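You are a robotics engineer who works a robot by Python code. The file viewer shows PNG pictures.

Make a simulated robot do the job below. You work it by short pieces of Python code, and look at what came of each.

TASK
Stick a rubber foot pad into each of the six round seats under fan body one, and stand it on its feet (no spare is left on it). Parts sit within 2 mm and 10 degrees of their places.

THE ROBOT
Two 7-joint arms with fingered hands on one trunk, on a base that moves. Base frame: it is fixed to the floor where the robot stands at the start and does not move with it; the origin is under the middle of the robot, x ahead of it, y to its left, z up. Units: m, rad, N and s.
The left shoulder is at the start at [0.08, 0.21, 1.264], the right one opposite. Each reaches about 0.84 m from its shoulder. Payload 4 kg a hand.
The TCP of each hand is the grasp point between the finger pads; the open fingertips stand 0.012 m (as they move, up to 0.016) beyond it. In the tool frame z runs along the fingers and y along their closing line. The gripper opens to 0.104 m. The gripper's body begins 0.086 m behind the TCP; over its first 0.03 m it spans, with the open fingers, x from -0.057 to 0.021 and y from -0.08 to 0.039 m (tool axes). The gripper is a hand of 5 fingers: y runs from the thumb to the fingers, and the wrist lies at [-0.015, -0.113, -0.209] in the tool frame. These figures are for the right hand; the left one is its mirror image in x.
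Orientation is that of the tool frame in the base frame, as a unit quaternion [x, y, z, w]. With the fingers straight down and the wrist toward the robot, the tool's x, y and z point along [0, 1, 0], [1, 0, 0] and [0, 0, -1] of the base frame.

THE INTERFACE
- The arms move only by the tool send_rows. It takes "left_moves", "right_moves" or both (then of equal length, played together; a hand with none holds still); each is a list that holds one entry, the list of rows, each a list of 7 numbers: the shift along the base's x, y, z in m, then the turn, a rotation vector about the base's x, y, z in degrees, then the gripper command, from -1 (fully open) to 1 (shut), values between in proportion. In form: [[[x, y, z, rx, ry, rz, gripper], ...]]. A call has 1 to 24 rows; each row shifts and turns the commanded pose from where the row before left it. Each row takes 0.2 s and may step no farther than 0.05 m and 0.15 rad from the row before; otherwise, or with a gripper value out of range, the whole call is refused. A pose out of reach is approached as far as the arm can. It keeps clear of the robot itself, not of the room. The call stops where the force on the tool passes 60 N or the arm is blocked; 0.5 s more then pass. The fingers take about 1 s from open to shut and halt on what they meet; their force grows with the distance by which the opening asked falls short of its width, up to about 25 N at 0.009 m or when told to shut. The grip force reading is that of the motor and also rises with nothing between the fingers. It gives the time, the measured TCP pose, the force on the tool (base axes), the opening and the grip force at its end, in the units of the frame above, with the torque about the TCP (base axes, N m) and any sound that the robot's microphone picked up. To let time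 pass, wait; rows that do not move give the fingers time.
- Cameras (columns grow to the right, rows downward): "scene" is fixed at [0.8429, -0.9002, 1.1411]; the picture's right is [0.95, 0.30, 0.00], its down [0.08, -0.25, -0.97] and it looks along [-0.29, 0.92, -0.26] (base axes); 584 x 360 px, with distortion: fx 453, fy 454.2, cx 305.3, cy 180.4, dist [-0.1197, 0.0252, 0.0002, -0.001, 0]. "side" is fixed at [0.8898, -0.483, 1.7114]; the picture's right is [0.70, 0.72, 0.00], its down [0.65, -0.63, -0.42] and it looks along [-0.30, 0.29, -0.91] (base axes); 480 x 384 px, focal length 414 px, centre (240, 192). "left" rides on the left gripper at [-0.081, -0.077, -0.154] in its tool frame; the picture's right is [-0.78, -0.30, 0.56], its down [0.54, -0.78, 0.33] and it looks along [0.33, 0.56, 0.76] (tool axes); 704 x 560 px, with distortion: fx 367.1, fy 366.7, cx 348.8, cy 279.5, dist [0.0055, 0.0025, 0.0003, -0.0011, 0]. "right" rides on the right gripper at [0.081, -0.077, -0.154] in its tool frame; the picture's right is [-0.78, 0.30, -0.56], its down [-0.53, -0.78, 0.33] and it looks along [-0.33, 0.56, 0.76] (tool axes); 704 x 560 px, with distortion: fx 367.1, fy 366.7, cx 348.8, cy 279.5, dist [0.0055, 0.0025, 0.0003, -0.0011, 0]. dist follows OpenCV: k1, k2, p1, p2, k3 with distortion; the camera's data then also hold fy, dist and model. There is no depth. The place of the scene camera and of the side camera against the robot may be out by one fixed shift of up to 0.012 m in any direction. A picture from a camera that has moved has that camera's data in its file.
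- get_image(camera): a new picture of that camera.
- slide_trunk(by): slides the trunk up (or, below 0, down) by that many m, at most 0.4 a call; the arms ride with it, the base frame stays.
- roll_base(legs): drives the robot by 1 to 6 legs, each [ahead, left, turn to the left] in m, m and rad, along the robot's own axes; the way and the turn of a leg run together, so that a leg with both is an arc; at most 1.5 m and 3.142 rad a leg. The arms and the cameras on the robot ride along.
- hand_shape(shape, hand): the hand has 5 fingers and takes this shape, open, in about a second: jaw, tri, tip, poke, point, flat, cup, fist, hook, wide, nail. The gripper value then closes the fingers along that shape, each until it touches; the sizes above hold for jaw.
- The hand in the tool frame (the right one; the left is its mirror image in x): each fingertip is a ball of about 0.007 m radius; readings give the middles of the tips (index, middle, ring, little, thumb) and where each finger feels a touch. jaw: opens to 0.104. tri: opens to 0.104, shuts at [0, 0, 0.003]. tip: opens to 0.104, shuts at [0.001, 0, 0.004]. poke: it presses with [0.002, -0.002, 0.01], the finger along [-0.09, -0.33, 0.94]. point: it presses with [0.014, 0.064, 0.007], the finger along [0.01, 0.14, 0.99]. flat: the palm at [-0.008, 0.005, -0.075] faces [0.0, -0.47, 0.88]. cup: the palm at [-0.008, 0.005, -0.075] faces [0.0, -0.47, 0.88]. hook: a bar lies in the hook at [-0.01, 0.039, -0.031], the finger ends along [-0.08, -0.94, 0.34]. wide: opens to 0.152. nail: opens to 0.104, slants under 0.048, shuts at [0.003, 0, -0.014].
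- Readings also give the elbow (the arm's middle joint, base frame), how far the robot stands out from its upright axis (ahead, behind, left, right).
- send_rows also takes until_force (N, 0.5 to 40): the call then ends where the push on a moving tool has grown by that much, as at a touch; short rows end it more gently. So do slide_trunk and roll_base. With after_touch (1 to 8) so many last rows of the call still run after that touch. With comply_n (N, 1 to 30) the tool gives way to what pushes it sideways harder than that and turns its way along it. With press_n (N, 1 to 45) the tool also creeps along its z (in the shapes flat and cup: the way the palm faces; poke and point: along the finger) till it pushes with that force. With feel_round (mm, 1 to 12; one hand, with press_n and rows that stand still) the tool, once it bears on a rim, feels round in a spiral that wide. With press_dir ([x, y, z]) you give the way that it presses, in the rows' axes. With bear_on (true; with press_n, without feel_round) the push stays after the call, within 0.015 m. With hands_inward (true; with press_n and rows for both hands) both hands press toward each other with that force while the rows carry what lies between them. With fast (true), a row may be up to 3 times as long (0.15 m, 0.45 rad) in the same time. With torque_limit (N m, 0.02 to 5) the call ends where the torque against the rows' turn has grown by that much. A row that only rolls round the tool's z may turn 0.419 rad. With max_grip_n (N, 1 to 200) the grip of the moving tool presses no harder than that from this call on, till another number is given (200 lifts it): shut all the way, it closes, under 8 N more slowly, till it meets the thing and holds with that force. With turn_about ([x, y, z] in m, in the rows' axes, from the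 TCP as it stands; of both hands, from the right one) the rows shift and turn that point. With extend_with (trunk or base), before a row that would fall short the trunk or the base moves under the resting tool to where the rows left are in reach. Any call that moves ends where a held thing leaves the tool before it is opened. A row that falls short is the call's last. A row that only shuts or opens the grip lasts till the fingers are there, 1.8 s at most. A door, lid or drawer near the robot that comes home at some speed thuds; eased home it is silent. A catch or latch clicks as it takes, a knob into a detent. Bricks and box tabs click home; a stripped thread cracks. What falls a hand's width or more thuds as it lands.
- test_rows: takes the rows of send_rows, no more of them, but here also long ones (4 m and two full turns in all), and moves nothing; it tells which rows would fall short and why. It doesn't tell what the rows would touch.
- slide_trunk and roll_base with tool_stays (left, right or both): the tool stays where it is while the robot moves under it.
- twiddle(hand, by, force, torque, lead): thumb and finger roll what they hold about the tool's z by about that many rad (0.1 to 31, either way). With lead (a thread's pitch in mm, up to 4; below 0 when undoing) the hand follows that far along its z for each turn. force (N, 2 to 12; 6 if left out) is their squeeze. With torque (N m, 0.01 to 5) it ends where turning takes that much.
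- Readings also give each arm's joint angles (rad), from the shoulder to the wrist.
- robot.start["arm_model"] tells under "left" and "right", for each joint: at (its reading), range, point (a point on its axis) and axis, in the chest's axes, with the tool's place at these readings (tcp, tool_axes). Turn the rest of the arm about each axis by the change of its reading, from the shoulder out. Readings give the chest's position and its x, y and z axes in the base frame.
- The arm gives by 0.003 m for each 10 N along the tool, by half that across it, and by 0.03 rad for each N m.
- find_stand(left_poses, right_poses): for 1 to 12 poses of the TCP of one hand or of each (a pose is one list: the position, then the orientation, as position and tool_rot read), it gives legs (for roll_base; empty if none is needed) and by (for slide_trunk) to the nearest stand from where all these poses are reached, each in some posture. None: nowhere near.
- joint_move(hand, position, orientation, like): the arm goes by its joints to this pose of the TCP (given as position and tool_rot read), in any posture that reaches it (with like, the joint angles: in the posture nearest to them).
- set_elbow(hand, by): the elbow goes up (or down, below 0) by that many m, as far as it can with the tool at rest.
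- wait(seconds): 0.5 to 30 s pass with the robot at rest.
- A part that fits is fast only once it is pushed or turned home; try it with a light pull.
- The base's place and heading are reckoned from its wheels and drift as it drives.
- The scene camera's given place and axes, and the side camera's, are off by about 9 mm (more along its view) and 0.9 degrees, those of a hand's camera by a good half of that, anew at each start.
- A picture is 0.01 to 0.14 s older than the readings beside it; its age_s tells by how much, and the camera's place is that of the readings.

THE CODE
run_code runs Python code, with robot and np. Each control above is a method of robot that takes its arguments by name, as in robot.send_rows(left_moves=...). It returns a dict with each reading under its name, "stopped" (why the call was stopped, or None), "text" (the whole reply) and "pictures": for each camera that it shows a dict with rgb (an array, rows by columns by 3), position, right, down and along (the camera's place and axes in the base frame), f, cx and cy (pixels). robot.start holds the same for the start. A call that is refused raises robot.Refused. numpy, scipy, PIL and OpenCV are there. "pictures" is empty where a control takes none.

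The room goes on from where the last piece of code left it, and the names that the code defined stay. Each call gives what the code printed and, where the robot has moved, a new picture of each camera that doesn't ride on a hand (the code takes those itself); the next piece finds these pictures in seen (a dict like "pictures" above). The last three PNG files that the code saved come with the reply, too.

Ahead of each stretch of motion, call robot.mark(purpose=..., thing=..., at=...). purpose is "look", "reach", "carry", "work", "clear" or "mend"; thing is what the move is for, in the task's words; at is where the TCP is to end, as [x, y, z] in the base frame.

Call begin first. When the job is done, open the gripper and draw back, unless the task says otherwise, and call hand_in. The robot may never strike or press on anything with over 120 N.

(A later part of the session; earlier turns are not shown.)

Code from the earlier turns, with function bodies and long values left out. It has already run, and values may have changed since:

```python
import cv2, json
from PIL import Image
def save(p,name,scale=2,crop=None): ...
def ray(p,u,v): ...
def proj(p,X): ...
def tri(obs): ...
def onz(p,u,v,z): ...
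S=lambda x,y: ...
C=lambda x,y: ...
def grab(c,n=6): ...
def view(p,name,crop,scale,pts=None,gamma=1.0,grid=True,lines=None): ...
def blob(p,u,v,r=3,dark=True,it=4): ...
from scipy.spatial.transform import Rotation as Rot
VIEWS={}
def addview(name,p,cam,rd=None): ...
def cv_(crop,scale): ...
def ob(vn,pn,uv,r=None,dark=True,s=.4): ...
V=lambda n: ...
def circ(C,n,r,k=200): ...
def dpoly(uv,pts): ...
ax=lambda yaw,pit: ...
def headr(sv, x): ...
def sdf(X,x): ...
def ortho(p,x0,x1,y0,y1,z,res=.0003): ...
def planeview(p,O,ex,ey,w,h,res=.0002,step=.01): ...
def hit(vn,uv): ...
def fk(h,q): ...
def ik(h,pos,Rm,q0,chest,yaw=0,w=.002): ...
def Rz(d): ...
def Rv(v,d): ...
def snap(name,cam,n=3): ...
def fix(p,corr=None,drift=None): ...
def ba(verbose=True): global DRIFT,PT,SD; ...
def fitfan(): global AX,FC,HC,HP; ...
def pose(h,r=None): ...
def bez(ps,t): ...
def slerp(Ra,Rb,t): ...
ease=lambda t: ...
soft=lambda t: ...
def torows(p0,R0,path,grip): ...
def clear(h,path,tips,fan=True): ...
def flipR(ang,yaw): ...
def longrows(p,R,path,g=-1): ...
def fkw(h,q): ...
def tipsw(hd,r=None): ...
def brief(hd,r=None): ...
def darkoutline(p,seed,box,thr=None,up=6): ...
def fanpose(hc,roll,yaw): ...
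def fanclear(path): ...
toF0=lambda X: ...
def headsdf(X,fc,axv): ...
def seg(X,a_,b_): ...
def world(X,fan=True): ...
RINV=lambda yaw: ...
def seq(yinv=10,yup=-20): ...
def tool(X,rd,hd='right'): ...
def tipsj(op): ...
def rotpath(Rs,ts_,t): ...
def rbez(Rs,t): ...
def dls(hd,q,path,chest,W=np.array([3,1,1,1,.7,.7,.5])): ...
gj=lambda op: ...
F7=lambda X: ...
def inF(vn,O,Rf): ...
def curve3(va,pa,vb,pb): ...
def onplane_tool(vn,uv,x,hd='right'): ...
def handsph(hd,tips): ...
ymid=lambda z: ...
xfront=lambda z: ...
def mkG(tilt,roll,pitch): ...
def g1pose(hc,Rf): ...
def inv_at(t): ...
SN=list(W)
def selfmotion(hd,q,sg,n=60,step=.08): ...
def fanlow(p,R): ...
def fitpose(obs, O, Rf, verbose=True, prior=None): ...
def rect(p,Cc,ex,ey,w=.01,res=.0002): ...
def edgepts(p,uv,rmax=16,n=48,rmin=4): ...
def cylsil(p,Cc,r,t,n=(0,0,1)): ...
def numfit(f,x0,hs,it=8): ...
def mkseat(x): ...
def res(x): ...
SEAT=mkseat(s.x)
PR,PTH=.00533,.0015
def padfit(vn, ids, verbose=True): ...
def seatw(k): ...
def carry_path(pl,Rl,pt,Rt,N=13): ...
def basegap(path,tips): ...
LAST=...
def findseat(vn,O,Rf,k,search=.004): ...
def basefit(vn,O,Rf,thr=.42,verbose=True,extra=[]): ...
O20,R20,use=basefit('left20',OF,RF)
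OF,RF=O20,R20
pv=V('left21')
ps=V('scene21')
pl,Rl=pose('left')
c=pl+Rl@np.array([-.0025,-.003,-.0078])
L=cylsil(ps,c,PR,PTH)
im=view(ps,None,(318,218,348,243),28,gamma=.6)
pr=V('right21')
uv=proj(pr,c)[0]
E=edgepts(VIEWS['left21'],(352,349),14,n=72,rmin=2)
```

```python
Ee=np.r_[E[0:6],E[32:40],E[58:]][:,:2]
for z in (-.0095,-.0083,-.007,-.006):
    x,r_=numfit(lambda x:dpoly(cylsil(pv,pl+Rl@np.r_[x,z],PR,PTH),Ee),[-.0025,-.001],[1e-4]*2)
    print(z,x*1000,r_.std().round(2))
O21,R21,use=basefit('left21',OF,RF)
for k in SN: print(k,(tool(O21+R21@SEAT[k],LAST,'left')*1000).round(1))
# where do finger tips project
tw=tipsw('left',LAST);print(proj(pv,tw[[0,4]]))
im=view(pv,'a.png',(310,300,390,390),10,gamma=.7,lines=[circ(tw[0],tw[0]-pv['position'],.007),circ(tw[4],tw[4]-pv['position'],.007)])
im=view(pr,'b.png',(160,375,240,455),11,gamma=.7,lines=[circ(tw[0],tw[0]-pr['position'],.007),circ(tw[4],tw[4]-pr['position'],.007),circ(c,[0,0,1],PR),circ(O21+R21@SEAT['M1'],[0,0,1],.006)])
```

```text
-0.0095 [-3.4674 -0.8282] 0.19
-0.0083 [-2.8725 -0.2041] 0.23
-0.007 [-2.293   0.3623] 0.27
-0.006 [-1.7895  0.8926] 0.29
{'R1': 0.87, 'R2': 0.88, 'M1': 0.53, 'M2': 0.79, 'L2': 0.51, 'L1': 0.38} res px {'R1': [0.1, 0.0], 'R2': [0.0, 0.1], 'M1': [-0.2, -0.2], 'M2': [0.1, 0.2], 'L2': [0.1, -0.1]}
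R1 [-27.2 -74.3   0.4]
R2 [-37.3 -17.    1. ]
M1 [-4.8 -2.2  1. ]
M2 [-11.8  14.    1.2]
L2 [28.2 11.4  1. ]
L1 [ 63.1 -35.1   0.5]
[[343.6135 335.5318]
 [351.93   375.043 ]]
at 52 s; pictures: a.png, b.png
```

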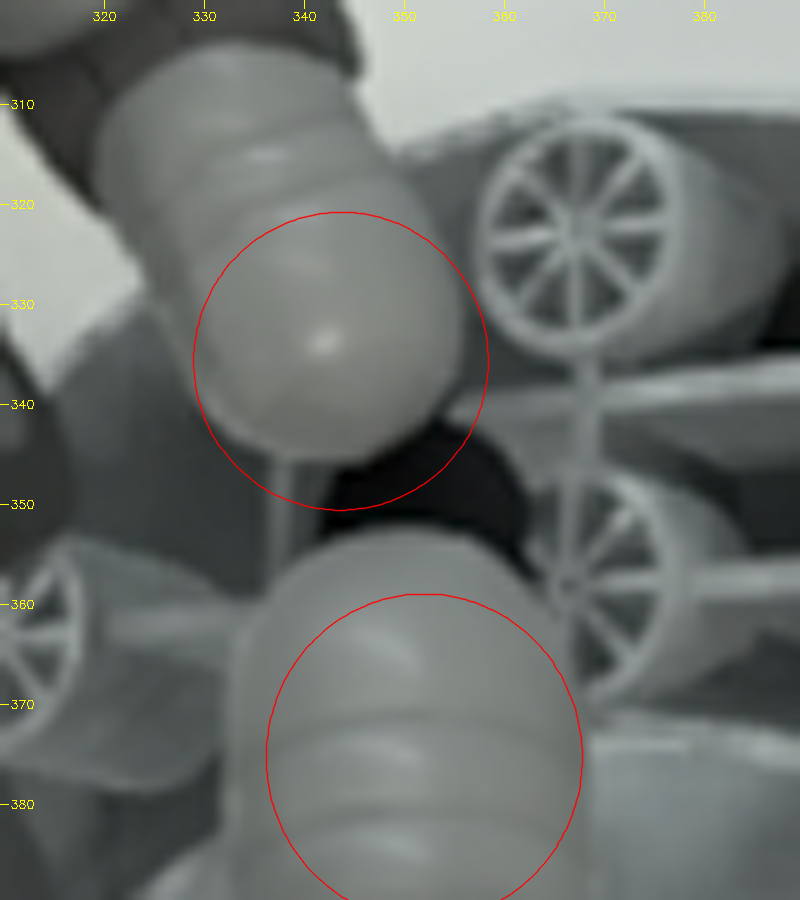

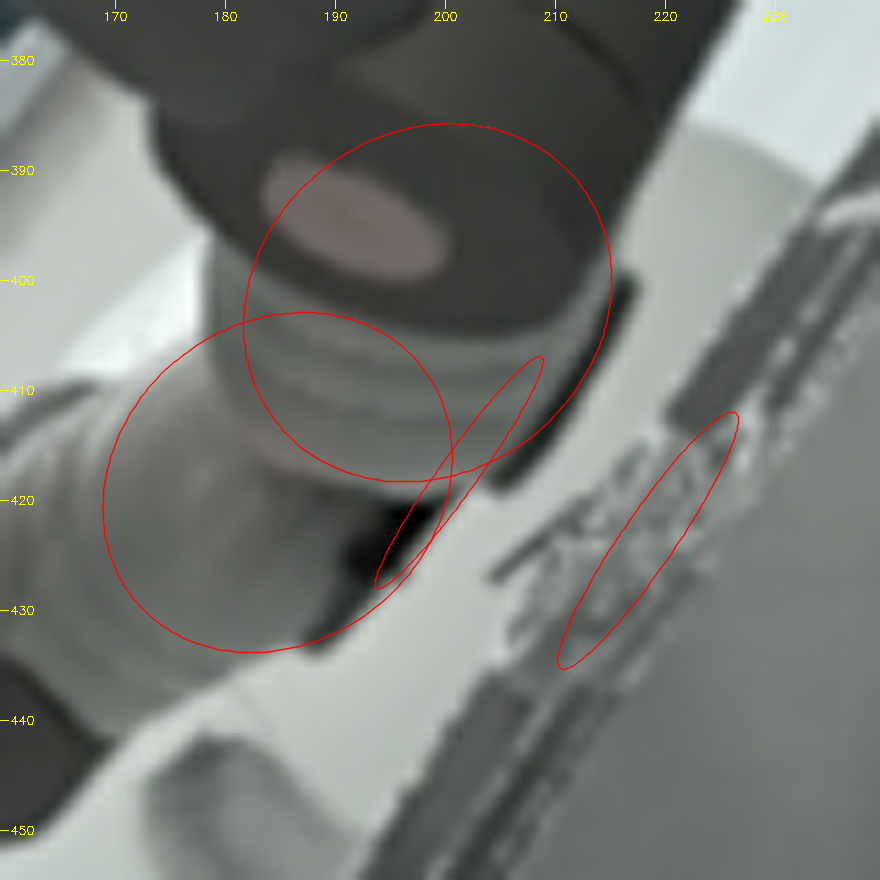

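```python
OF,RF=O21,R21
pl,Rl=pose('left')
d=Rl@np.array([-.0016,-.0017,0])
g=1
robot.mark(purpose='carry',thing='rubber foot pad',at=[float(v) for v in pl+d+[0,0,-.006]])
rows=[[*map(float,d+[0,0,-.002]),0,0,0,g]]+[[0,0,-.0015,0,0,0,g]]*4
LAST=robot.send_rows(left_moves=[rows],until_force=1.2)
brief('left');brief('right')
snap('left22','left',5);snap('right22','right',5);snap('scene22','scene',5)
pv=V('left22');pr=V('right22')
O22,R22,use=basefit('left22',OF,RF)
print('M1',(tool(O22+R22@SEAT['M1'],LAST,'left')*1000).round(1),R22[:,2])
view(pv,'a.png',(310,300,400,390),10,gamma=.7,lines=[circ(O22+R22@SEAT['M1'],[0,0,1],.006)])
view(pr,'b.png',(170,385,250,465),11,gamma=.7)
view(V('scene22'),'c.png',(290,200,380,265),11,gamma=.7)
```

```text
t 53.2 stop None {'position': [0.7321, -0.411, 0.9123], 'tool_rot': [0.605, 0.796, -0.003, -0.001], 'wrist_force': [-0.1, -0.5, -0.3], 'ft_torque': [-0.01, -0.01, 0.02], 'opening': 0.0048, 'grip_force': 3.0, 'fingertips': [[-0.004, 0.0085, -0.0139], [0.0078, -0.0031, -0.0539], [0.0247, -0.0057, -0.0601], [0.0362, -0.0064, -0.0666], [-0.0025, -0.0125, -0.0141]], 'touch': [[-0.0026, 0.0039, -0.0096], None, None, None, [-0.0027, -0.0075, -0.0077]], 'joint angles': [-0.852, 0.805, -0.182, 0.983, -0.478, -1.569, 1.225], "joints allow a turn about the tool's z of": [2.618, -0.698]} {}
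t 53.2 stop None {'position': [0.6852, -0.4617, 0.8973], 'tool_rot': [0.696, 0.009, 0.713, 0.084], 'wrist_force': [-0.7, -1.5, 3.1], 'ft_torque': [-0.15, 0.03, -0.05], 'opening': 0.0116, 'grip_force': 24.8, 'fingertips': [[0.0015, 0.0113, 0.0032], [-0.0108, 0.0119, 0.0025], [-0.0281, 0.0109, 0.0], [-0.0421, 0.0102, -0.0116], [-0.0009, -0.0121, 0.0021]], 'touch': [[0.0012, 0.0076, 0.0029], [-0.0101, 0.0083, 0.0033], [-0.0274, 0.0063, 0.0006], None, [-0.0002, -0.0083, 0.0014]], 'joint angles': [-1.482, -0.265, 0.56, 1.319, 1.648, 1.648, 0.382]} {}
{'R1': 0.86, 'R2': 0.87, 'M1': 0.22, 'M2': 0.66, 'L2': 0.14, 'L1': 0.55} res px {'R1': [0.1, 0.1], 'R2': [-0.1, -0.3], 'M2': [-0.1, 0.4], 'L1': [-0.1, -0.2]}
M1 [-4.7 -0.5 -7.8] [-0.0236  0.0025 -0.9997]
at 53 s; pictures: scene, side, a.png, b.png, c.png
```

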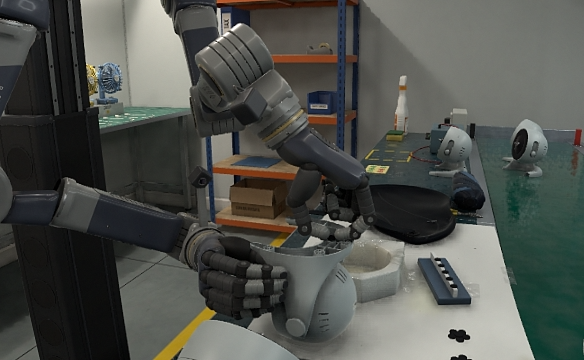

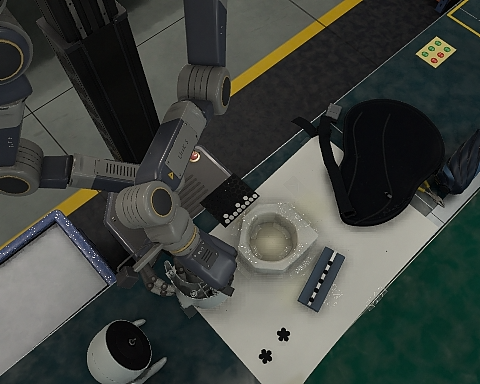

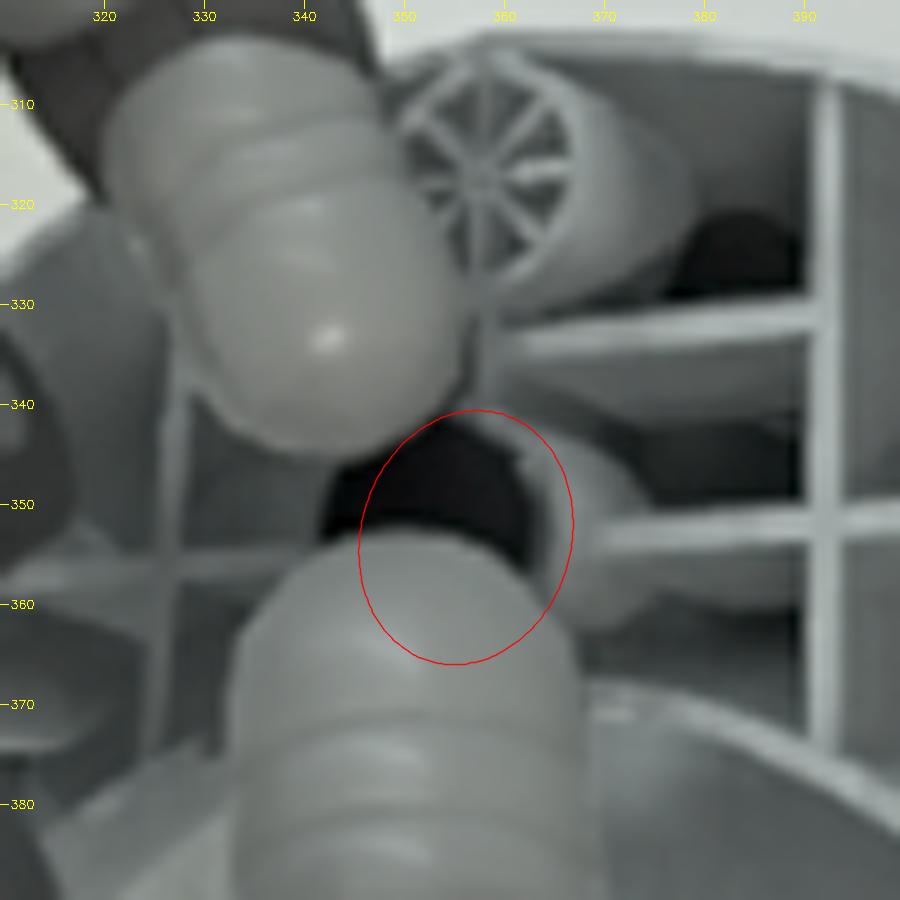

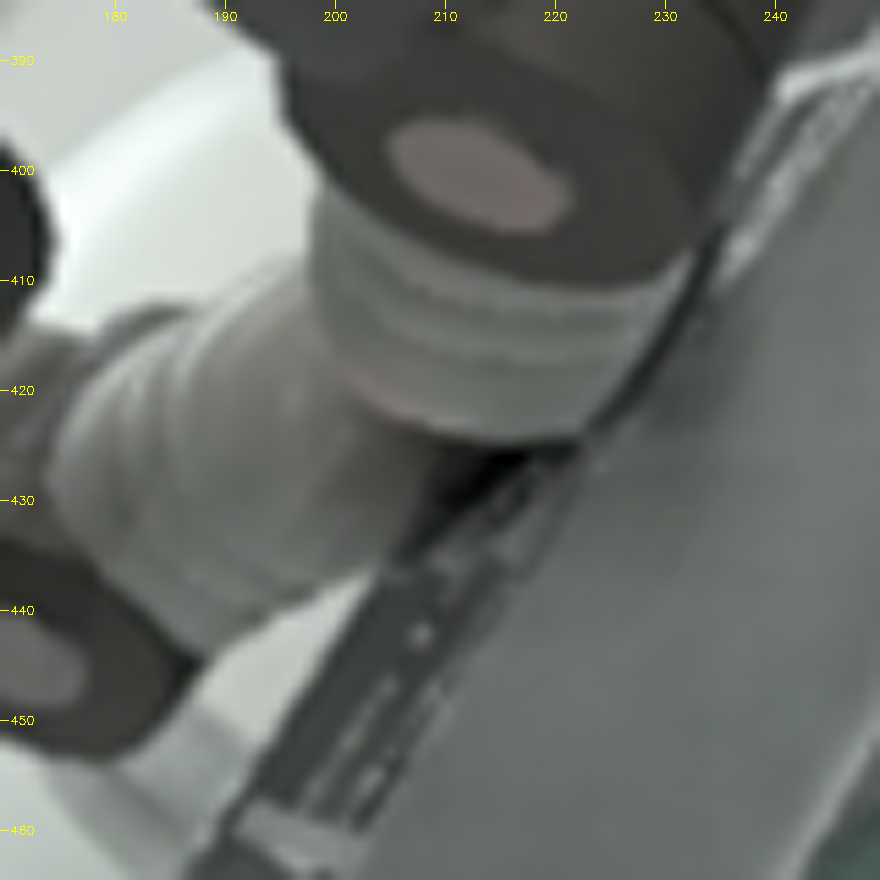

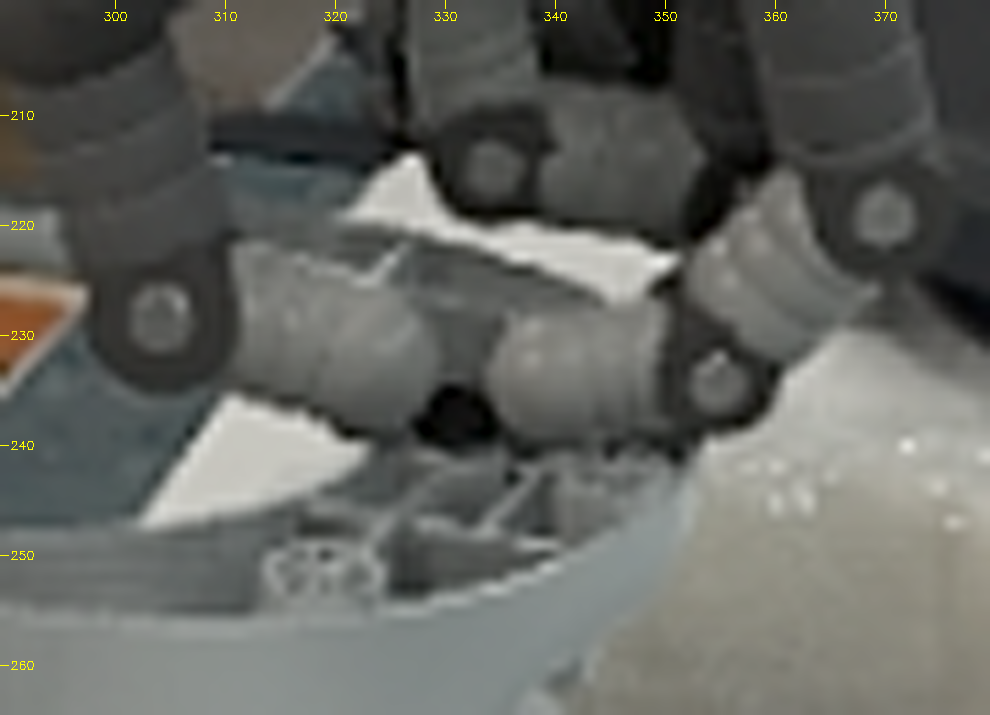

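```python
OF,RF=O22,R22
pl,Rl=pose('left')
d=Rl@np.array([-.0014,0,0])
robot.mark(purpose='carry',thing='rubber foot pad',at=[float(v) for v in pl+d+[0,0,-.002]])
rows=[[*map(float,d),0,0,0,1]]+[[0,0,-.001,0,0,0,1]]*3
LAST=robot.send_rows(left_moves=[rows],until_force=1.2)
brief('left');brief('right')
def look(n,k,crop=(310,300,400,390)):
    global OF,RF,pv,pr
    snap('left%s'%n,'left',5);snap('right%s'%n,'right',5);snap('scene%s'%n,'scene',3)
    pv=V('left%s'%n);pr=V('right%s'%n)
    O_,R_,use=basefit('left%s'%n,OF,RF)
    S=O_+R_@SEAT[k]
    print(k,(tool(S,LAST,'left')*1000).round(1),'world',S.round(4),R_[:,2].round(3))
    view(pv,'a.png',crop,10,gamma=.7,lines=[circ(S,R_[:,2],.006)])
    u,v=proj(pr,S)[0].astype(int);view(pr,'b.png',(u-40,v-40,u+40,v+40),11,gamma=.7)
    u,v=proj(V('scene%s'%n),S)[0].astype(int);view(V('scene%s'%n),'c.png',(u-45,v-35,u+45,v+30),11,gamma=.7)
    return O_,R_
O23,R23=look(23,'M1')
```

```text
t 54.6 stop stopped in row 4 (left hand): the force on the tool changed by as much as was asked; the commanded pose now lies on the row's line, as far along as the tool got {'position': [0.7324, -0.4149, 0.912], 'tool_rot': [0.605, 0.796, -0.003, -0.001], 'wrist_force': [-0.4, 0.1, -0.2], 'ft_torque': [0.0, 0.0, -0.01], 'opening': 0.0049, 'grip_force': 3.4, 'fingertips': [[-0.004, 0.0072, -0.0135], [0.0078, -0.0031, -0.0539], [0.0247, -0.0057, -0.0601], [0.0362, -0.0064, -0.0666], [-0.0025, -0.0125, -0.0141]], 'touch': [[-0.0029, 0.0022, -0.0091], None, None, None, [-0.003, -0.0074, -0.0082]], 'joint angles': [-0.855, 0.812, -0.182, 0.97, -0.478, -1.566, 1.229], "joints allow a turn about the tool's z of": [2.618, -0.698]} {}
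t 54.6 stop stopped in row 4 (left hand): the force on the tool changed by as much as was asked; the commanded pose now lies on the row's line, as far along as the tool got {'position': [0.6838, -0.4609, 0.8954], 'tool_rot': [0.697, 0.009, 0.713, 0.082], 'wrist_force': [0.9, 0.7, -1.4], 'ft_torque': [0.02, 0.04, 0.05], 'opening': 0.0107, 'grip_force': 25.1, 'fingertips': [[0.0088, 0.011, 0.0035], [-0.0108, 0.0119, 0.0025], [-0.0281, 0.0109, 0.0], [-0.0421, 0.0102, -0.0116], [0.0005, -0.0135, 0.0023]], 'touch': [[0.0085, 0.0065, 0.0034], [-0.0109, 0.0065, 0.0029], [-0.0265, 0.0057, 0.0031], None, [0.001, -0.0082, 0.0025]], 'joint angles': [-1.482, -0.267, 0.557, 1.323, 1.653, 1.646, 0.384]} {}
{'R1': 0.86, 'R2': 0.82, 'M1': 0.13, 'M2': 0.29, 'L2': 0.06, 'L1': 0.66} res px {'R1': [-0.1, -0.0], 'R2': [0.1, -0.0], 'L1': [0.0, 0.1]}
M1 [ 3.3  1.3 -9.1] world [ 0.7328 -0.4113  0.9211] [-0.033 -0.018 -0.999]
at 55 s; pictures: scene, side, a.png, b.png, c.png
```

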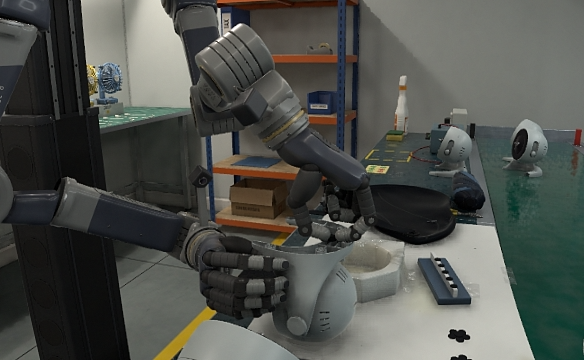

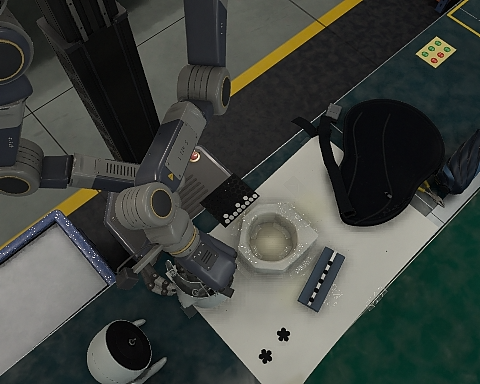

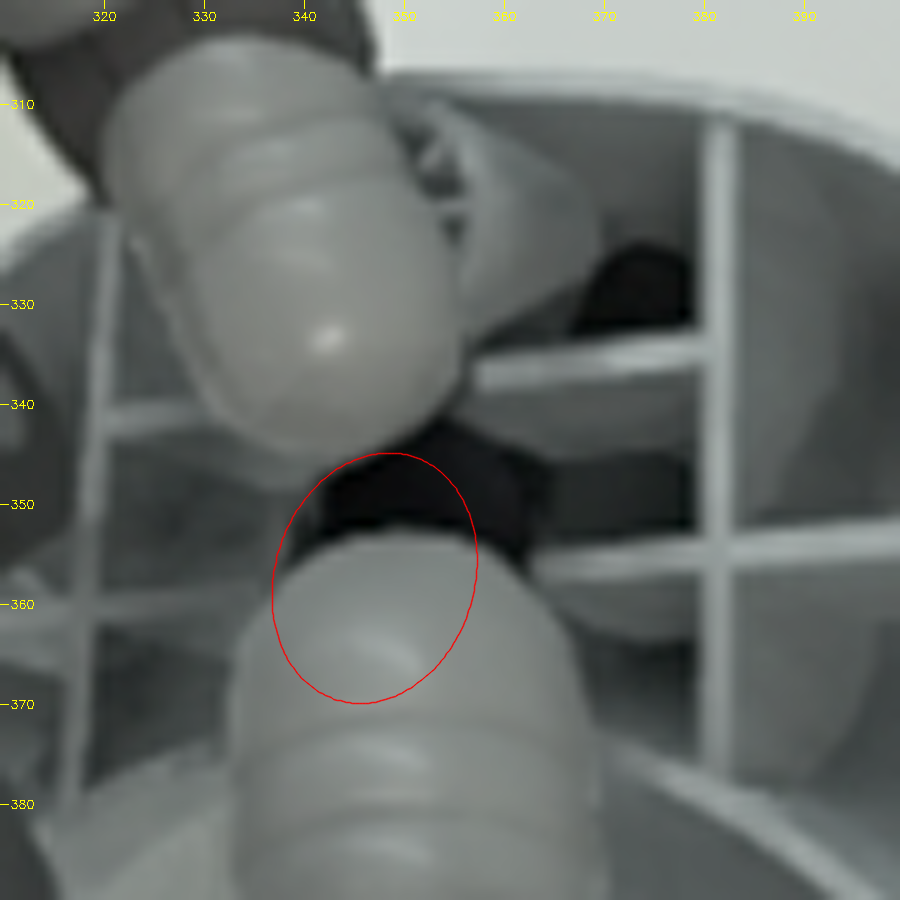

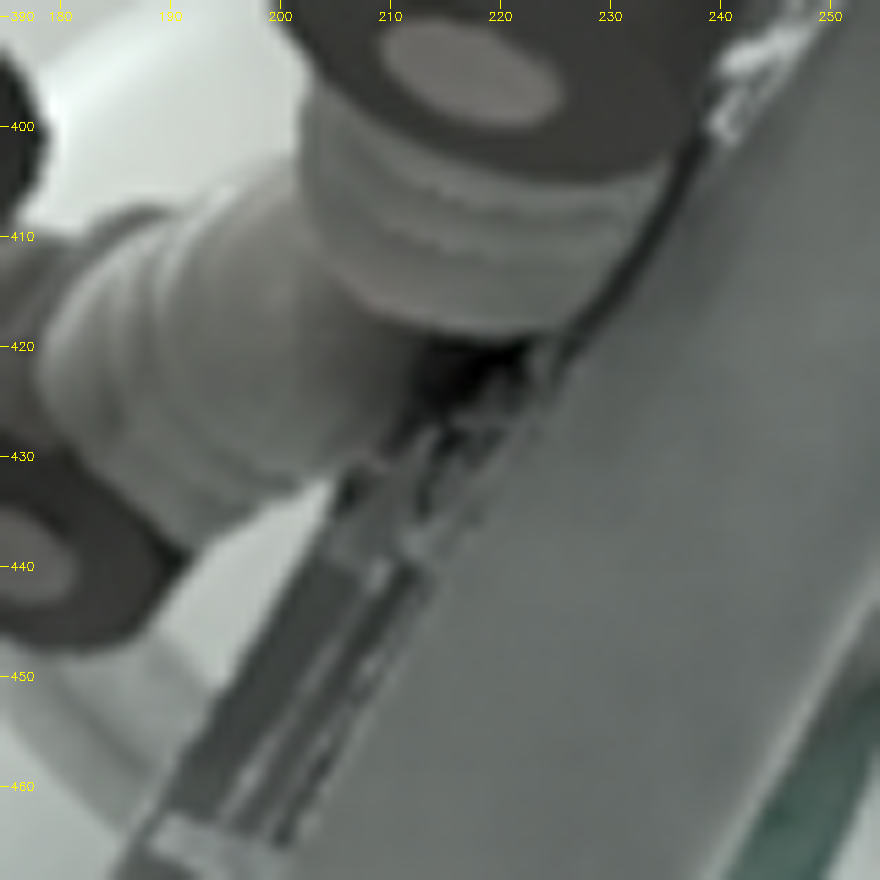

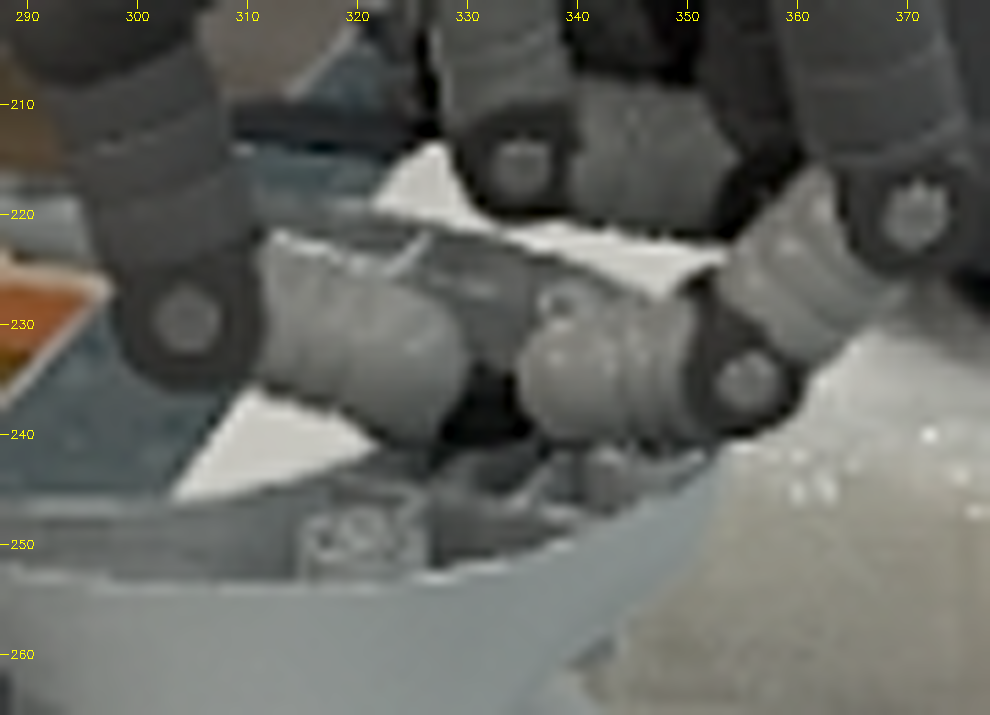

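```python
for i in range(4):
    r=robot.get_image(camera='left')
    print({k:v for k,v in r.items() if k not in('pictures','text')})
    print({k:v for k,v in r['pictures']['left'].items() if k in('position','age_s','along')})
print(VIEWS['left23']['position'],VIEWS['left22']['position'])
print(LAST['text'])
```

```text
{'stopped': None, 'taken': ''}
{'position': array([ 0.6819, -0.5111,  1.0695]), 'along': array([ 0.4424,  0.4699, -0.7639]), 'age_s': 0.132}
{'stopped': None, 'taken': ''}
{'position': array([ 0.6819, -0.5111,  1.0695]), 'along': array([ 0.4424,  0.4699, -0.7639]), 'age_s': 0.132}
{'stopped': None, 'taken': ''}
{'position': array([ 0.6819, -0.5111,  1.0695]), 'along': array([ 0.4424,  0.4699, -0.7639]), 'age_s': 0.132}
{'stopped': None, 'taken': ''}
{'position': array([ 0.6819, -0.5111,  1.0695]), 'along': array([ 0.4424,  0.4699, -0.7639]), 'age_s': 0.132}
[ 0.6819 -0.5111  1.0695] [ 0.6813 -0.5096  1.0688]
clock: 54.6
left_position: [0.7324, -0.4149, 0.912]
left_tool_rot: [0.605, 0.796, -0.003, -0.001]
left_wrist_force: [-0.4, 0.1, -0.2]
left_ft_torque: [0.0, 0.0, -0.01]
left_opening: 0.0049
left_grip_force: 3.4
left_shape: nail
left_fingertips: [[-0.004, 0.0072, -0.0135], [0.0078, -0.0031, -0.0539], [0.0247, -0.0057, -0.0601], [0.0362, -0.0064, -0.0666], [-0.0025, -0.0125, -0.0141]]
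left_touch: [[-0.0029, 0.0022, -0.0091], -, -, -, [-0.003, -0.0074, -0.0082]]
left_joint angles: [-0.855, 0.812, -0.182, 0.97, -0.478, -1.566, 1.229]
left_elbow: [0.468, -0.1794, 1.0448]
right_position: [0.6838, -0.4609, 0.8954]
right_tool_rot: [0.697, 0.009, 0.713, 0.082]
right_wrist_force: [0.9, 0.7, -1.4]
right_ft_torque: [0.02, 0.04, 0.05]
right_opening: 0.0107
right_grip_force: 25.1
right_shape: jaw
right_fingertips: [[0.0088, 0.011, 0.0035], [-0.0108, 0.0119, 0.0025], [-0.0281, 0.0109, 0.0], [-0.0421, 0.0102, -0.0116], [0.0005, -0.0135, 0.0023]]
right_touch: [[0.0085, 0.0065, 0.0034], [-0.0109, 0.0065, 0.0029], [-0.0265, 0.0057, 0.0031], -, [0.001, -0.0082, 0.0025]]
right_joint angles: [-1.482, -0.267, 0.557, 1.323, 1.653, 1.646, 0.384]
right_elbow: [0.3068, -0.54, 0.9785]
left joints allow a turn about the tool's z of: [2.618, -0.698]
trunk travel left (down, up): [-0.64, 0.2]
robot x, y, heading: [0.2522, -0.2347, -0.012]
stands out: [0.537, 0.27, 0.3, 0.381]
chest position: [0.253, -0.2367, 1.2638]
chest axes: [[0.9999, -0.0099, -0.002], [0.0099, 1.0, 0.001], [0.002, -0.001, 1.0]]
stopped in row 4 (left hand): the force on the tool changed by as much as was asked; the commanded pose now lies on the row's line, as far along as the tool got
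at 55 s; pictures: none, as the robot has not moved
```

```python
for n,v in VIEWS.items():
    if 'rd' in v and v['cam'] in('left','right'):
        p,R=pose(v['cam'],v['rd'])
        Rm=np.array([v['right'],v['down'],v['along']]).T
        print(n,v['rd']['clock'],((np.array(v['position'])-p)@R*1000).round(1),np.degrees(Rot.from_matrix(R.T@Rm).as_rotvec()).round(2),v.get('age_s'))
```

```text
left1 4.5 [ -80.   -77.4 -154.7] [ -38.53  -38.35 -143.79] 0.111
right1 4.5 [  80.8  -75.  -154.2] [-38.49  38.58 143.49] 0.105
right2 8.8 [  83.2  -76.6 -155.6] [-38.66  38.62 143.56] 0.11
right3 11.3 [  80.8  -77.1 -152.5] [-38.54  38.47 143.75] 0.111
right4 14.1 [  82.4  -74.6 -154.1] [-38.7   38.22 143.63] 0.122
right5 16.1 [  79.8  -78.4 -154.4] [-38.56  38.63 143.56] 0.123
right6 17.7 [  81.5  -76.7 -153.5] [-38.41  38.47 143.61] 0.113
left6 17.7 [ -80.3  -78.  -154.9] [ -38.62  -38.43 -143.73] 0.113
right7 17.7 [  80.8  -75.8 -153.1] [-38.48  38.73 143.63] 0.118
right8 25.8 [  81.1  -77.3 -155.1] [-38.62  38.75 143.51] 0.12
right9 27.5 [  82.7  -75.6 -153.9] [-38.72  38.44 143.66] 0.127
right10 29.5 [  82.9  -76.6 -154.9] [-38.42  38.34 143.63] 0.128
right11 30.8 [  81.9  -77.3 -154.7] [-38.65  38.77 143.77] 0.129
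right12 32.7 [  82.4  -76.4 -153.4] [-38.64  38.52 143.71] 0.13
right13 36.0 [  82.5  -77.  -153.6] [-38.62  38.48 143.62] 0.114
left14 39.5 [ -81.1  -78.5 -155.2] [ -38.44  -38.19 -143.65] 0.122
right14 39.5 [  82.4  -78.  -153.2] [-38.7   38.42 143.8 ] 0.116
left15 40.8 [ -80.8  -77.6 -154.8] [ -38.51  -38.27 -143.59] 0.123
right15 40.8 [  82.   -75.8 -153.9] [-38.72  38.43 143.55] 0.116
left16 43.2 [ -81.2  -75.9 -155.9] [ -38.52  -38.21 -143.79] 0.131
left17 45.9 [ -80.1  -75.7 -155.9] [ -38.59  -38.29 -143.72] 0.115
left18 47.2 [ -79.2  -75.5 -155.4] [ -38.47  -38.19 -143.68] 0.116
left19 48.5 [ -80.4  -74.8 -154.9] [ -38.32  -38.36 -143.73] 0.116
left20 51.6 [ -81.2  -77.1 -154.7] [ -38.6   -38.61 -143.6 ] 0.111
right20 51.6 [  80.7  -76.5 -153. ] [-38.53  38.48 143.82] 0.104
left21 51.6 [ -81.2  -77.1 -154.7] [ -38.6   -38.61 -143.6 ] 0.111
right21 51.6 [  80.7  -76.5 -153. ] [-38.53  38.48 143.82] 0.104
left22 53.2 [ -81.7  -76.3 -155.9] [ -38.58  -38.52 -143.73] 0.128
right22 53.2 [  79.8  -75.5 -154.4] [-38.54  38.52 143.65] 0.122
left23 54.6 [ -79.5  -75.3 -156.9] [ -38.79  -38.53 -143.55] 0.132
right23 54.6 [  81.9  -75.3 -151.6] [-38.59  38.52 143.72] 0.126
at 55 s; pictures: none, as the robot has not moved
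```

```python
def shiftof(a,b,box):
    x0,y0,x1,y1=box
    A=a['rgb'].astype(np.float32).mean(2);B=b['rgb'].astype(np.float32).mean(2)
    T=A[y0:y1,x0:x1];m=14
    cc=cv2.matchTemplate(B[y0-m:y1+m,x0-m:x1+m],T,cv2.TM_CCOEFF_NORMED);j,i=np.unravel_index(cc.argmax(),cc.shape)
    if not(0<i<2*m and 0<j<2*m): return None
    sub=lambda a_,b_,c_:.5*(a_-c_)/(a_-2*b_+c_)
    return np.array([i-m+sub(*cc[j,i-1:i+2]),j-m+sub(*cc[j-1:j+2,i])]).round(2)
prev='23'
for n in ('24','25'):
    LAST=robot.wait(seconds=.7)
    brief('left');brief('right');print(LAST['chest position'],LAST['chest axes'])
    snap('left'+n,'left',3);snap('right'+n,'right',3)
    print('cam',VIEWS['left'+n]['position'],VIEWS['right'+n]['position'])
    print('left: mat',shiftof(VIEWS['left'+prev],VIEWS['left'+n],(355,190,455,260)),'fan',shiftof(VIEWS['left'+prev],VIEWS['left'+n],(372,320,440,380)))
    print('right: bg',shiftof(VIEWS['right'+prev],VIEWS['right'+n],(360,30,480,130)),'fan',shiftof(VIEWS['right'+prev],VIEWS['right'+n],(240,300,340,420)))
    prev=n
for a_,b_ in(('21','22'),('22','23')):
    print(a_,b_,'left: mat',shiftof(VIEWS['left'+a_],VIEWS['left'+b_],(355,190,455,260)),'right: bg',shiftof(VIEWS['right'+a_],VIEWS['right'+b_],(360,30,480,130)),'fan',shiftof(VIEWS['right'+a_],VIEWS['right'+b_],(240,300,340,420)))
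```

```text
t 55.3 stop None {'position': [0.7321, -0.413, 0.9132], 'tool_rot': [0.605, 0.796, -0.003, -0.001], 'wrist_force': [0.0, 0.1, -0.2], 'mean force': [0.28, 0.34, -0.05], 'ft_torque': [0.0, 0.01, 0.0], 'opening': 0.0049, 'grip_force': 2.9, 'fingertips': [[-0.004, 0.0072, -0.0135], [0.0078, -0.0031, -0.0539], [0.0247, -0.0057, -0.0601], [0.0362, -0.0064, -0.0666], [-0.0025, -0.0125, -0.0141]], 'touch': [[-0.0031, 0.0029, -0.0092], None, None, None, [-0.0029, -0.0077, -0.0084]], 'joint angles': [-0.855, 0.808, -0.182, 0.976, -0.478, -1.567, 1.229]} {}
t 55.3 stop None {'position': [0.6838, -0.462, 0.896], 'tool_rot': [0.696, 0.009, 0.713, 0.083], 'wrist_force': [0.3, 0.8, -2.0], 'mean force': [0.11, 0.52, -1.04], 'ft_torque': [-0.04, 0.02, -0.01], 'opening': 0.0106, 'grip_force': 24.7, 'fingertips': [[0.0074, 0.0124, 0.0029], [-0.0108, 0.0119, 0.0025], [-0.0281, 0.0109, 0.0], [-0.0421, 0.0102, -0.0116], [0.0005, -0.0135, 0.0023]], 'touch': [[0.0069, 0.007, 0.0027], [-0.0109, 0.007, 0.003], [-0.0274, 0.0061, 0.0016], None, [0.0004, -0.0073, 0.0019]], 'joint angles': [-1.482, -0.267, 0.559, 1.323, 1.651, 1.646, 0.384]} {}
[0.253, -0.2369, 1.2639] [[0.9999, -0.0101, -0.0019], [0.0101, 0.9999, 0.0011], [0.0019, -0.0012, 1.0]]
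cam [ 0.6818 -0.511   1.0683] [ 0.5395 -0.3612  0.9626]
left: mat [-0.08  0.04] fan [3.58 0.04]
right: bg [-0.43  1.24] fan [0.44 1.37]
t 56.0 stop None {'position': [0.7322, -0.413, 0.9133], 'tool_rot': [0.605, 0.796, -0.003, -0.001], 'wrist_force': [-0.2, -0.6, -0.6], 'mean force': [0.08, 0.06, -0.01], 'ft_torque': [-0.02, -0.01, 0.0], 'opening': 0.0049, 'grip_force': 2.7, 'fingertips': [[-0.004, 0.0072, -0.0135], [0.0078, -0.0031, -0.0539], [0.0247, -0.0057, -0.0601], [0.0362, -0.0064, -0.0666], [-0.0025, -0.0125, -0.0141]], 'touch': [[-0.0036, 0.0033, -0.0084], None, None, None, [-0.0034, -0.0079, -0.0083]], 'joint angles': [-0.855, 0.81, -0.182, 0.976, -0.478, -1.567, 1.229]} {}
t 56.0 stop None {'position': [0.6838, -0.4618, 0.8959], 'tool_rot': [0.697, 0.008, 0.713, 0.082], 'wrist_force': [0.0, 1.3, -0.7], 'mean force': [-0.05, 0.57, -1.29], 'ft_torque': [0.01, 0.02, 0.02], 'opening': 0.0103, 'grip_force': 25.2, 'fingertips': [[0.0091, 0.0112, 0.0025], [-0.0108, 0.0119, 0.0025], [-0.0281, 0.0109, 0.0], [-0.0421, 0.0102, -0.0116], [0.0005, -0.0135, 0.0023]], 'touch': [[0.009, 0.007, 0.0033], [-0.0114, 0.0079, 0.0029], [-0.0274, 0.0063, 0.003], None, [0.0001, -0.0073, 0.0019]], 'joint angles': [-1.482, -0.267, 0.559, 1.323, 1.651, 1.646, 0.384]} {}
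[0.253, -0.2369, 1.2639] [[0.9999, -0.0101, -0.002], [0.0101, 0.9999, 0.0011], [0.0019, -0.0011, 1.0]]
cam [ 0.6819 -0.5109  1.0684] [ 0.5395 -0.3611  0.9626]
left: mat [ 0.57 -0.66] fan [-0.49 -0.58]
right: bg [-0.11 -0.18] fan [-0.37 -0.12]
21 22 left: mat [-6.07 -3.32] right: bg [0.76 1.95] fan [1.99 0.02]
22 23 left: mat [-1.64  1.25] right: bg [-0.48 -3.22] fan [-0.08 -2.1 ]
at 56 s; pictures: scene, side
```

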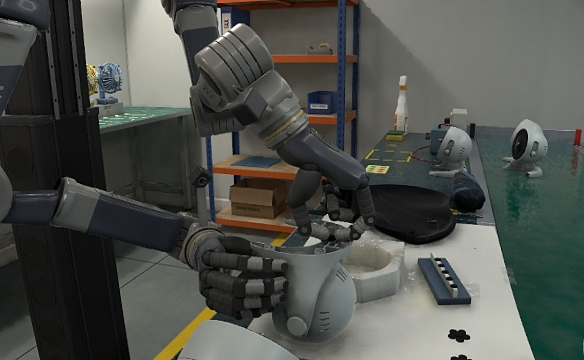

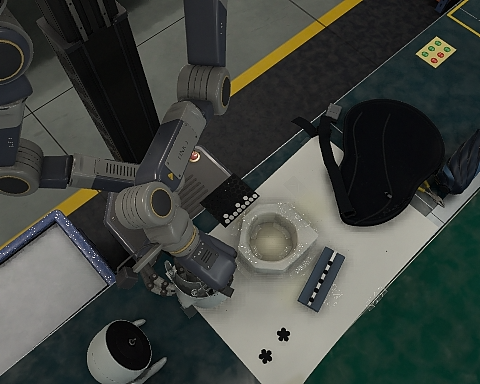

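```python
def tcpof(vn):
    v=VIEWS[vn];Rm=np.array([v['right'],v['down'],v['along']]).T
    U,_,Vt=np.linalg.svd(Rm);Rm=U@Vt
    sg=-1 if v['cam']=='left' else 1
    R=Rm@Rot.from_rotvec(np.radians([-38.55,sg*38.5,sg*143.65])).as_matrix().T
    return np.array(v['position'])-R@[sg*.081,-.0768,-.1545],R
for n in ('21','22','23','24','25'):print(n,tcpof('left'+n)[0].round(4),tcpof('right'+n)[0].round(4))
O25,R25=look(25,'M1')
view(pv,'b.png',(280,280,520,560),4,gamma=.8,pts=[O25+R25@SEAT[k] for k in SN])
```

```text
21 [ 0.7328 -0.4084  0.9218] [ 0.6861 -0.4617  0.8955]
22 [ 0.7327 -0.4115  0.9137] [ 0.6852 -0.4632  0.8963]
23 [ 0.7335 -0.4125  0.9147] [ 0.6865 -0.4626  0.8964]
24 [ 0.7334 -0.4129  0.9133] [ 0.6863 -0.4633  0.8967]
25 [ 0.7335 -0.4128  0.9133] [ 0.6864 -0.4631  0.8966]
{'R1': 0.84, 'R2': 0.88, 'M1': 0.18, 'M2': 0.35, 'L2': 0.09, 'L1': 0.71} res px {'R1': [0.0, 0.0], 'R2': [-0.0, 0.0], 'L1': [-0.0, -0.0]}
M1 [ 0.   0.3 -6.4] world [ 0.7325 -0.4129  0.9197] [-0.022 -0.017 -1.   ]
at 56 s; pictures: a.png, c.png, b.png
```

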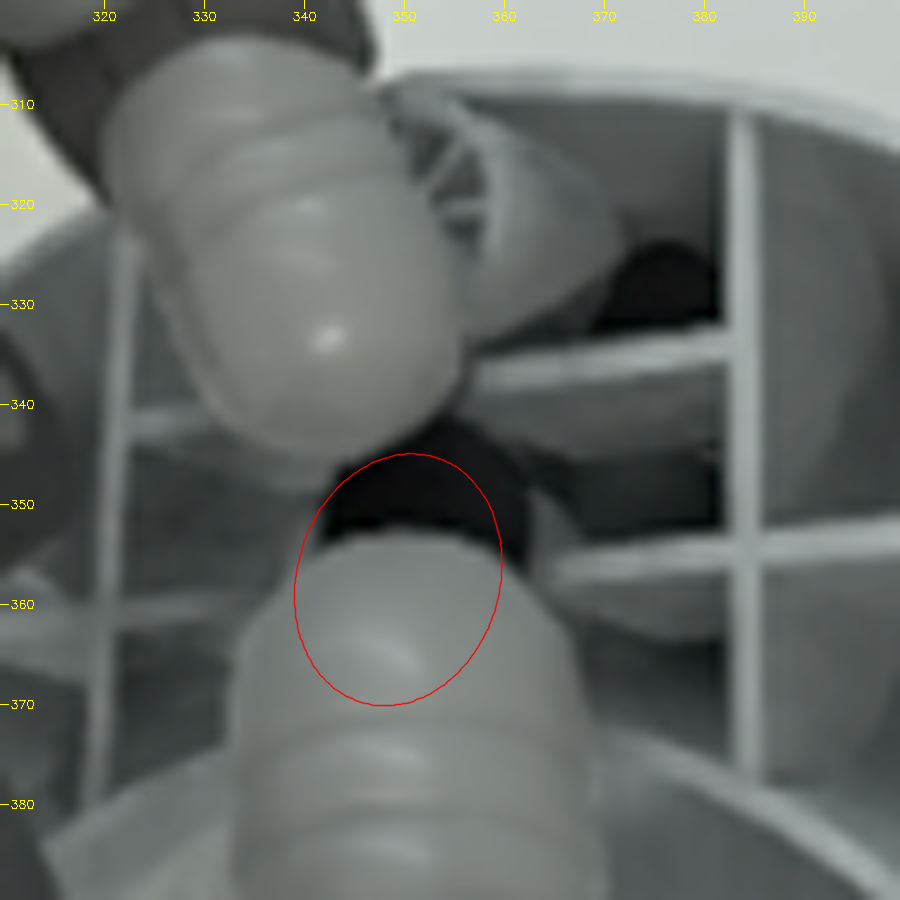

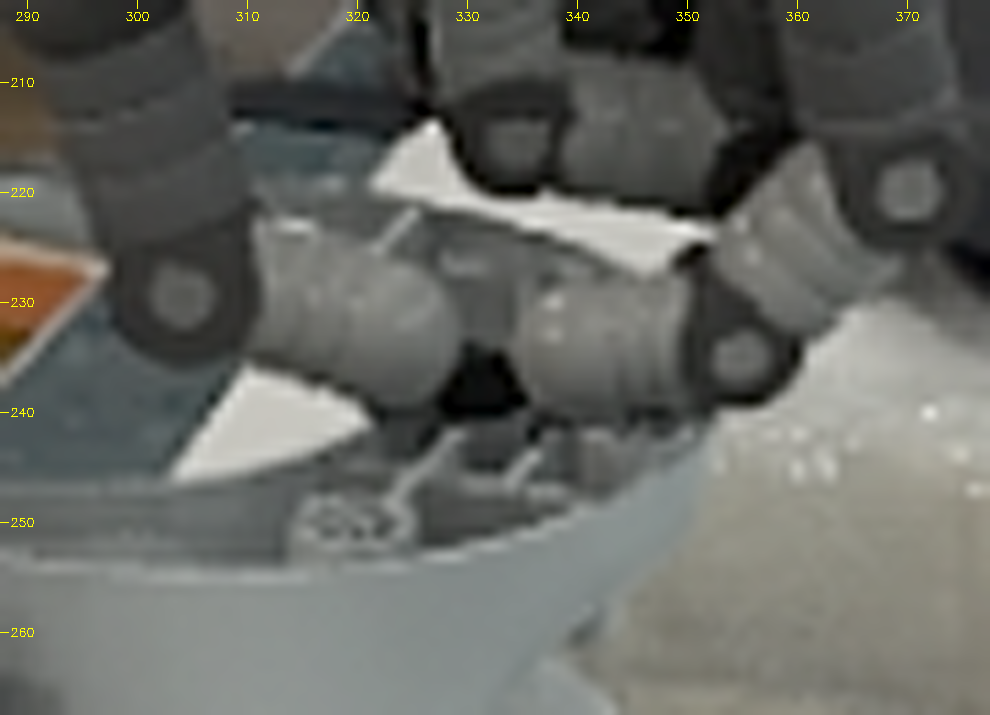

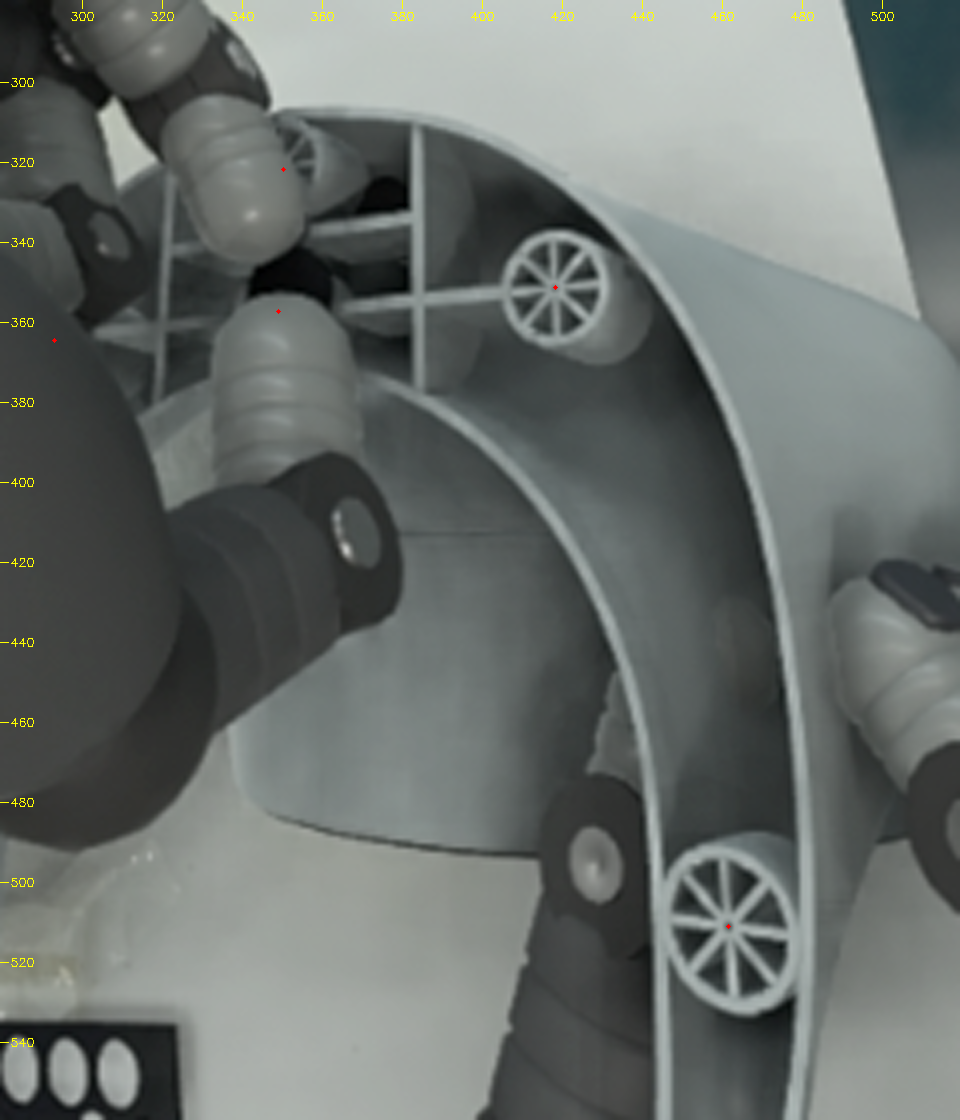

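```python
for i in range(8):
    LAST=robot.wait(seconds=.5)
    snap('tmp','left',1)
    print(LAST['clock'],LAST['right_fingertips'][0],LAST['right_fingertips'][4],LAST['right_wrist_force'],LAST['right_mean force'],'fan',shiftof(VIEWS['left25'],VIEWS['tmp'],(372,320,440,380)),'mat',shiftof(VIEWS['left25'],VIEWS['tmp'],(355,190,455,260)))
```

```text
56.5 [0.0091, 0.0112, 0.0025] [0.0005, -0.0135, 0.0023] [-0.2, 0.4, -1.6] [-0.07, 0.92, -1.13] fan [0.07 0.04] mat [0.03 0.11]
57.0 [0.0091, 0.0112, 0.0025] [0.001, -0.0132, 0.0022] [1.0, 1.0, -2.1] [0.49, 0.28, -1.83] fan [ 0.25 -0.13] mat [0.06 0.44]
57.5 [0.0091, 0.0112, 0.0025] [0.001, -0.0132, 0.0022] [0.9, 0.9, -1.8] [0.45, 0.33, -1.87] fan [ 0.32 -0.13] mat [0.08 0.39]
58.0 [0.0091, 0.0112, 0.0025] [0.001, -0.0132, 0.0022] [0.2, 0.6, -1.2] [-0.11, 0.41, -1.42] fan [ 0.24 -0.15] mat [0.16 0.4 ]
58.5 [0.0091, 0.0112, 0.0025] [0.001, -0.0132, 0.0022] [0.2, -0.2, -1.7] [0.14, 0.97, -1.76] fan [ 0.31 -0.22] mat [0.16 0.38]
59.0 [0.0091, 0.0112, 0.0025] [0.001, -0.0132, 0.0022] [-0.4, 0.1, -2.3] [0.43, 0.65, -1.51] fan [ 0.27 -0.21] mat [0.17 0.37]
59.5 [0.0089, 0.0095, 0.0024] [0.001, -0.0132, 0.0022] [-0.4, 0.5, -1.2] [0.34, 0.16, -1.15] fan [ 0.16 -0.11] mat [0.2  0.37]
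60.1 [0.0089, 0.0095, 0.0024] [0.001, -0.0132, 0.0022] [-0.1, 0.0, -1.2] [0.4, 0.42, -1.12] fan [ 0.14 -0.11] mat [0.18 0.37]
at 60 s; pictures: scene, side
```

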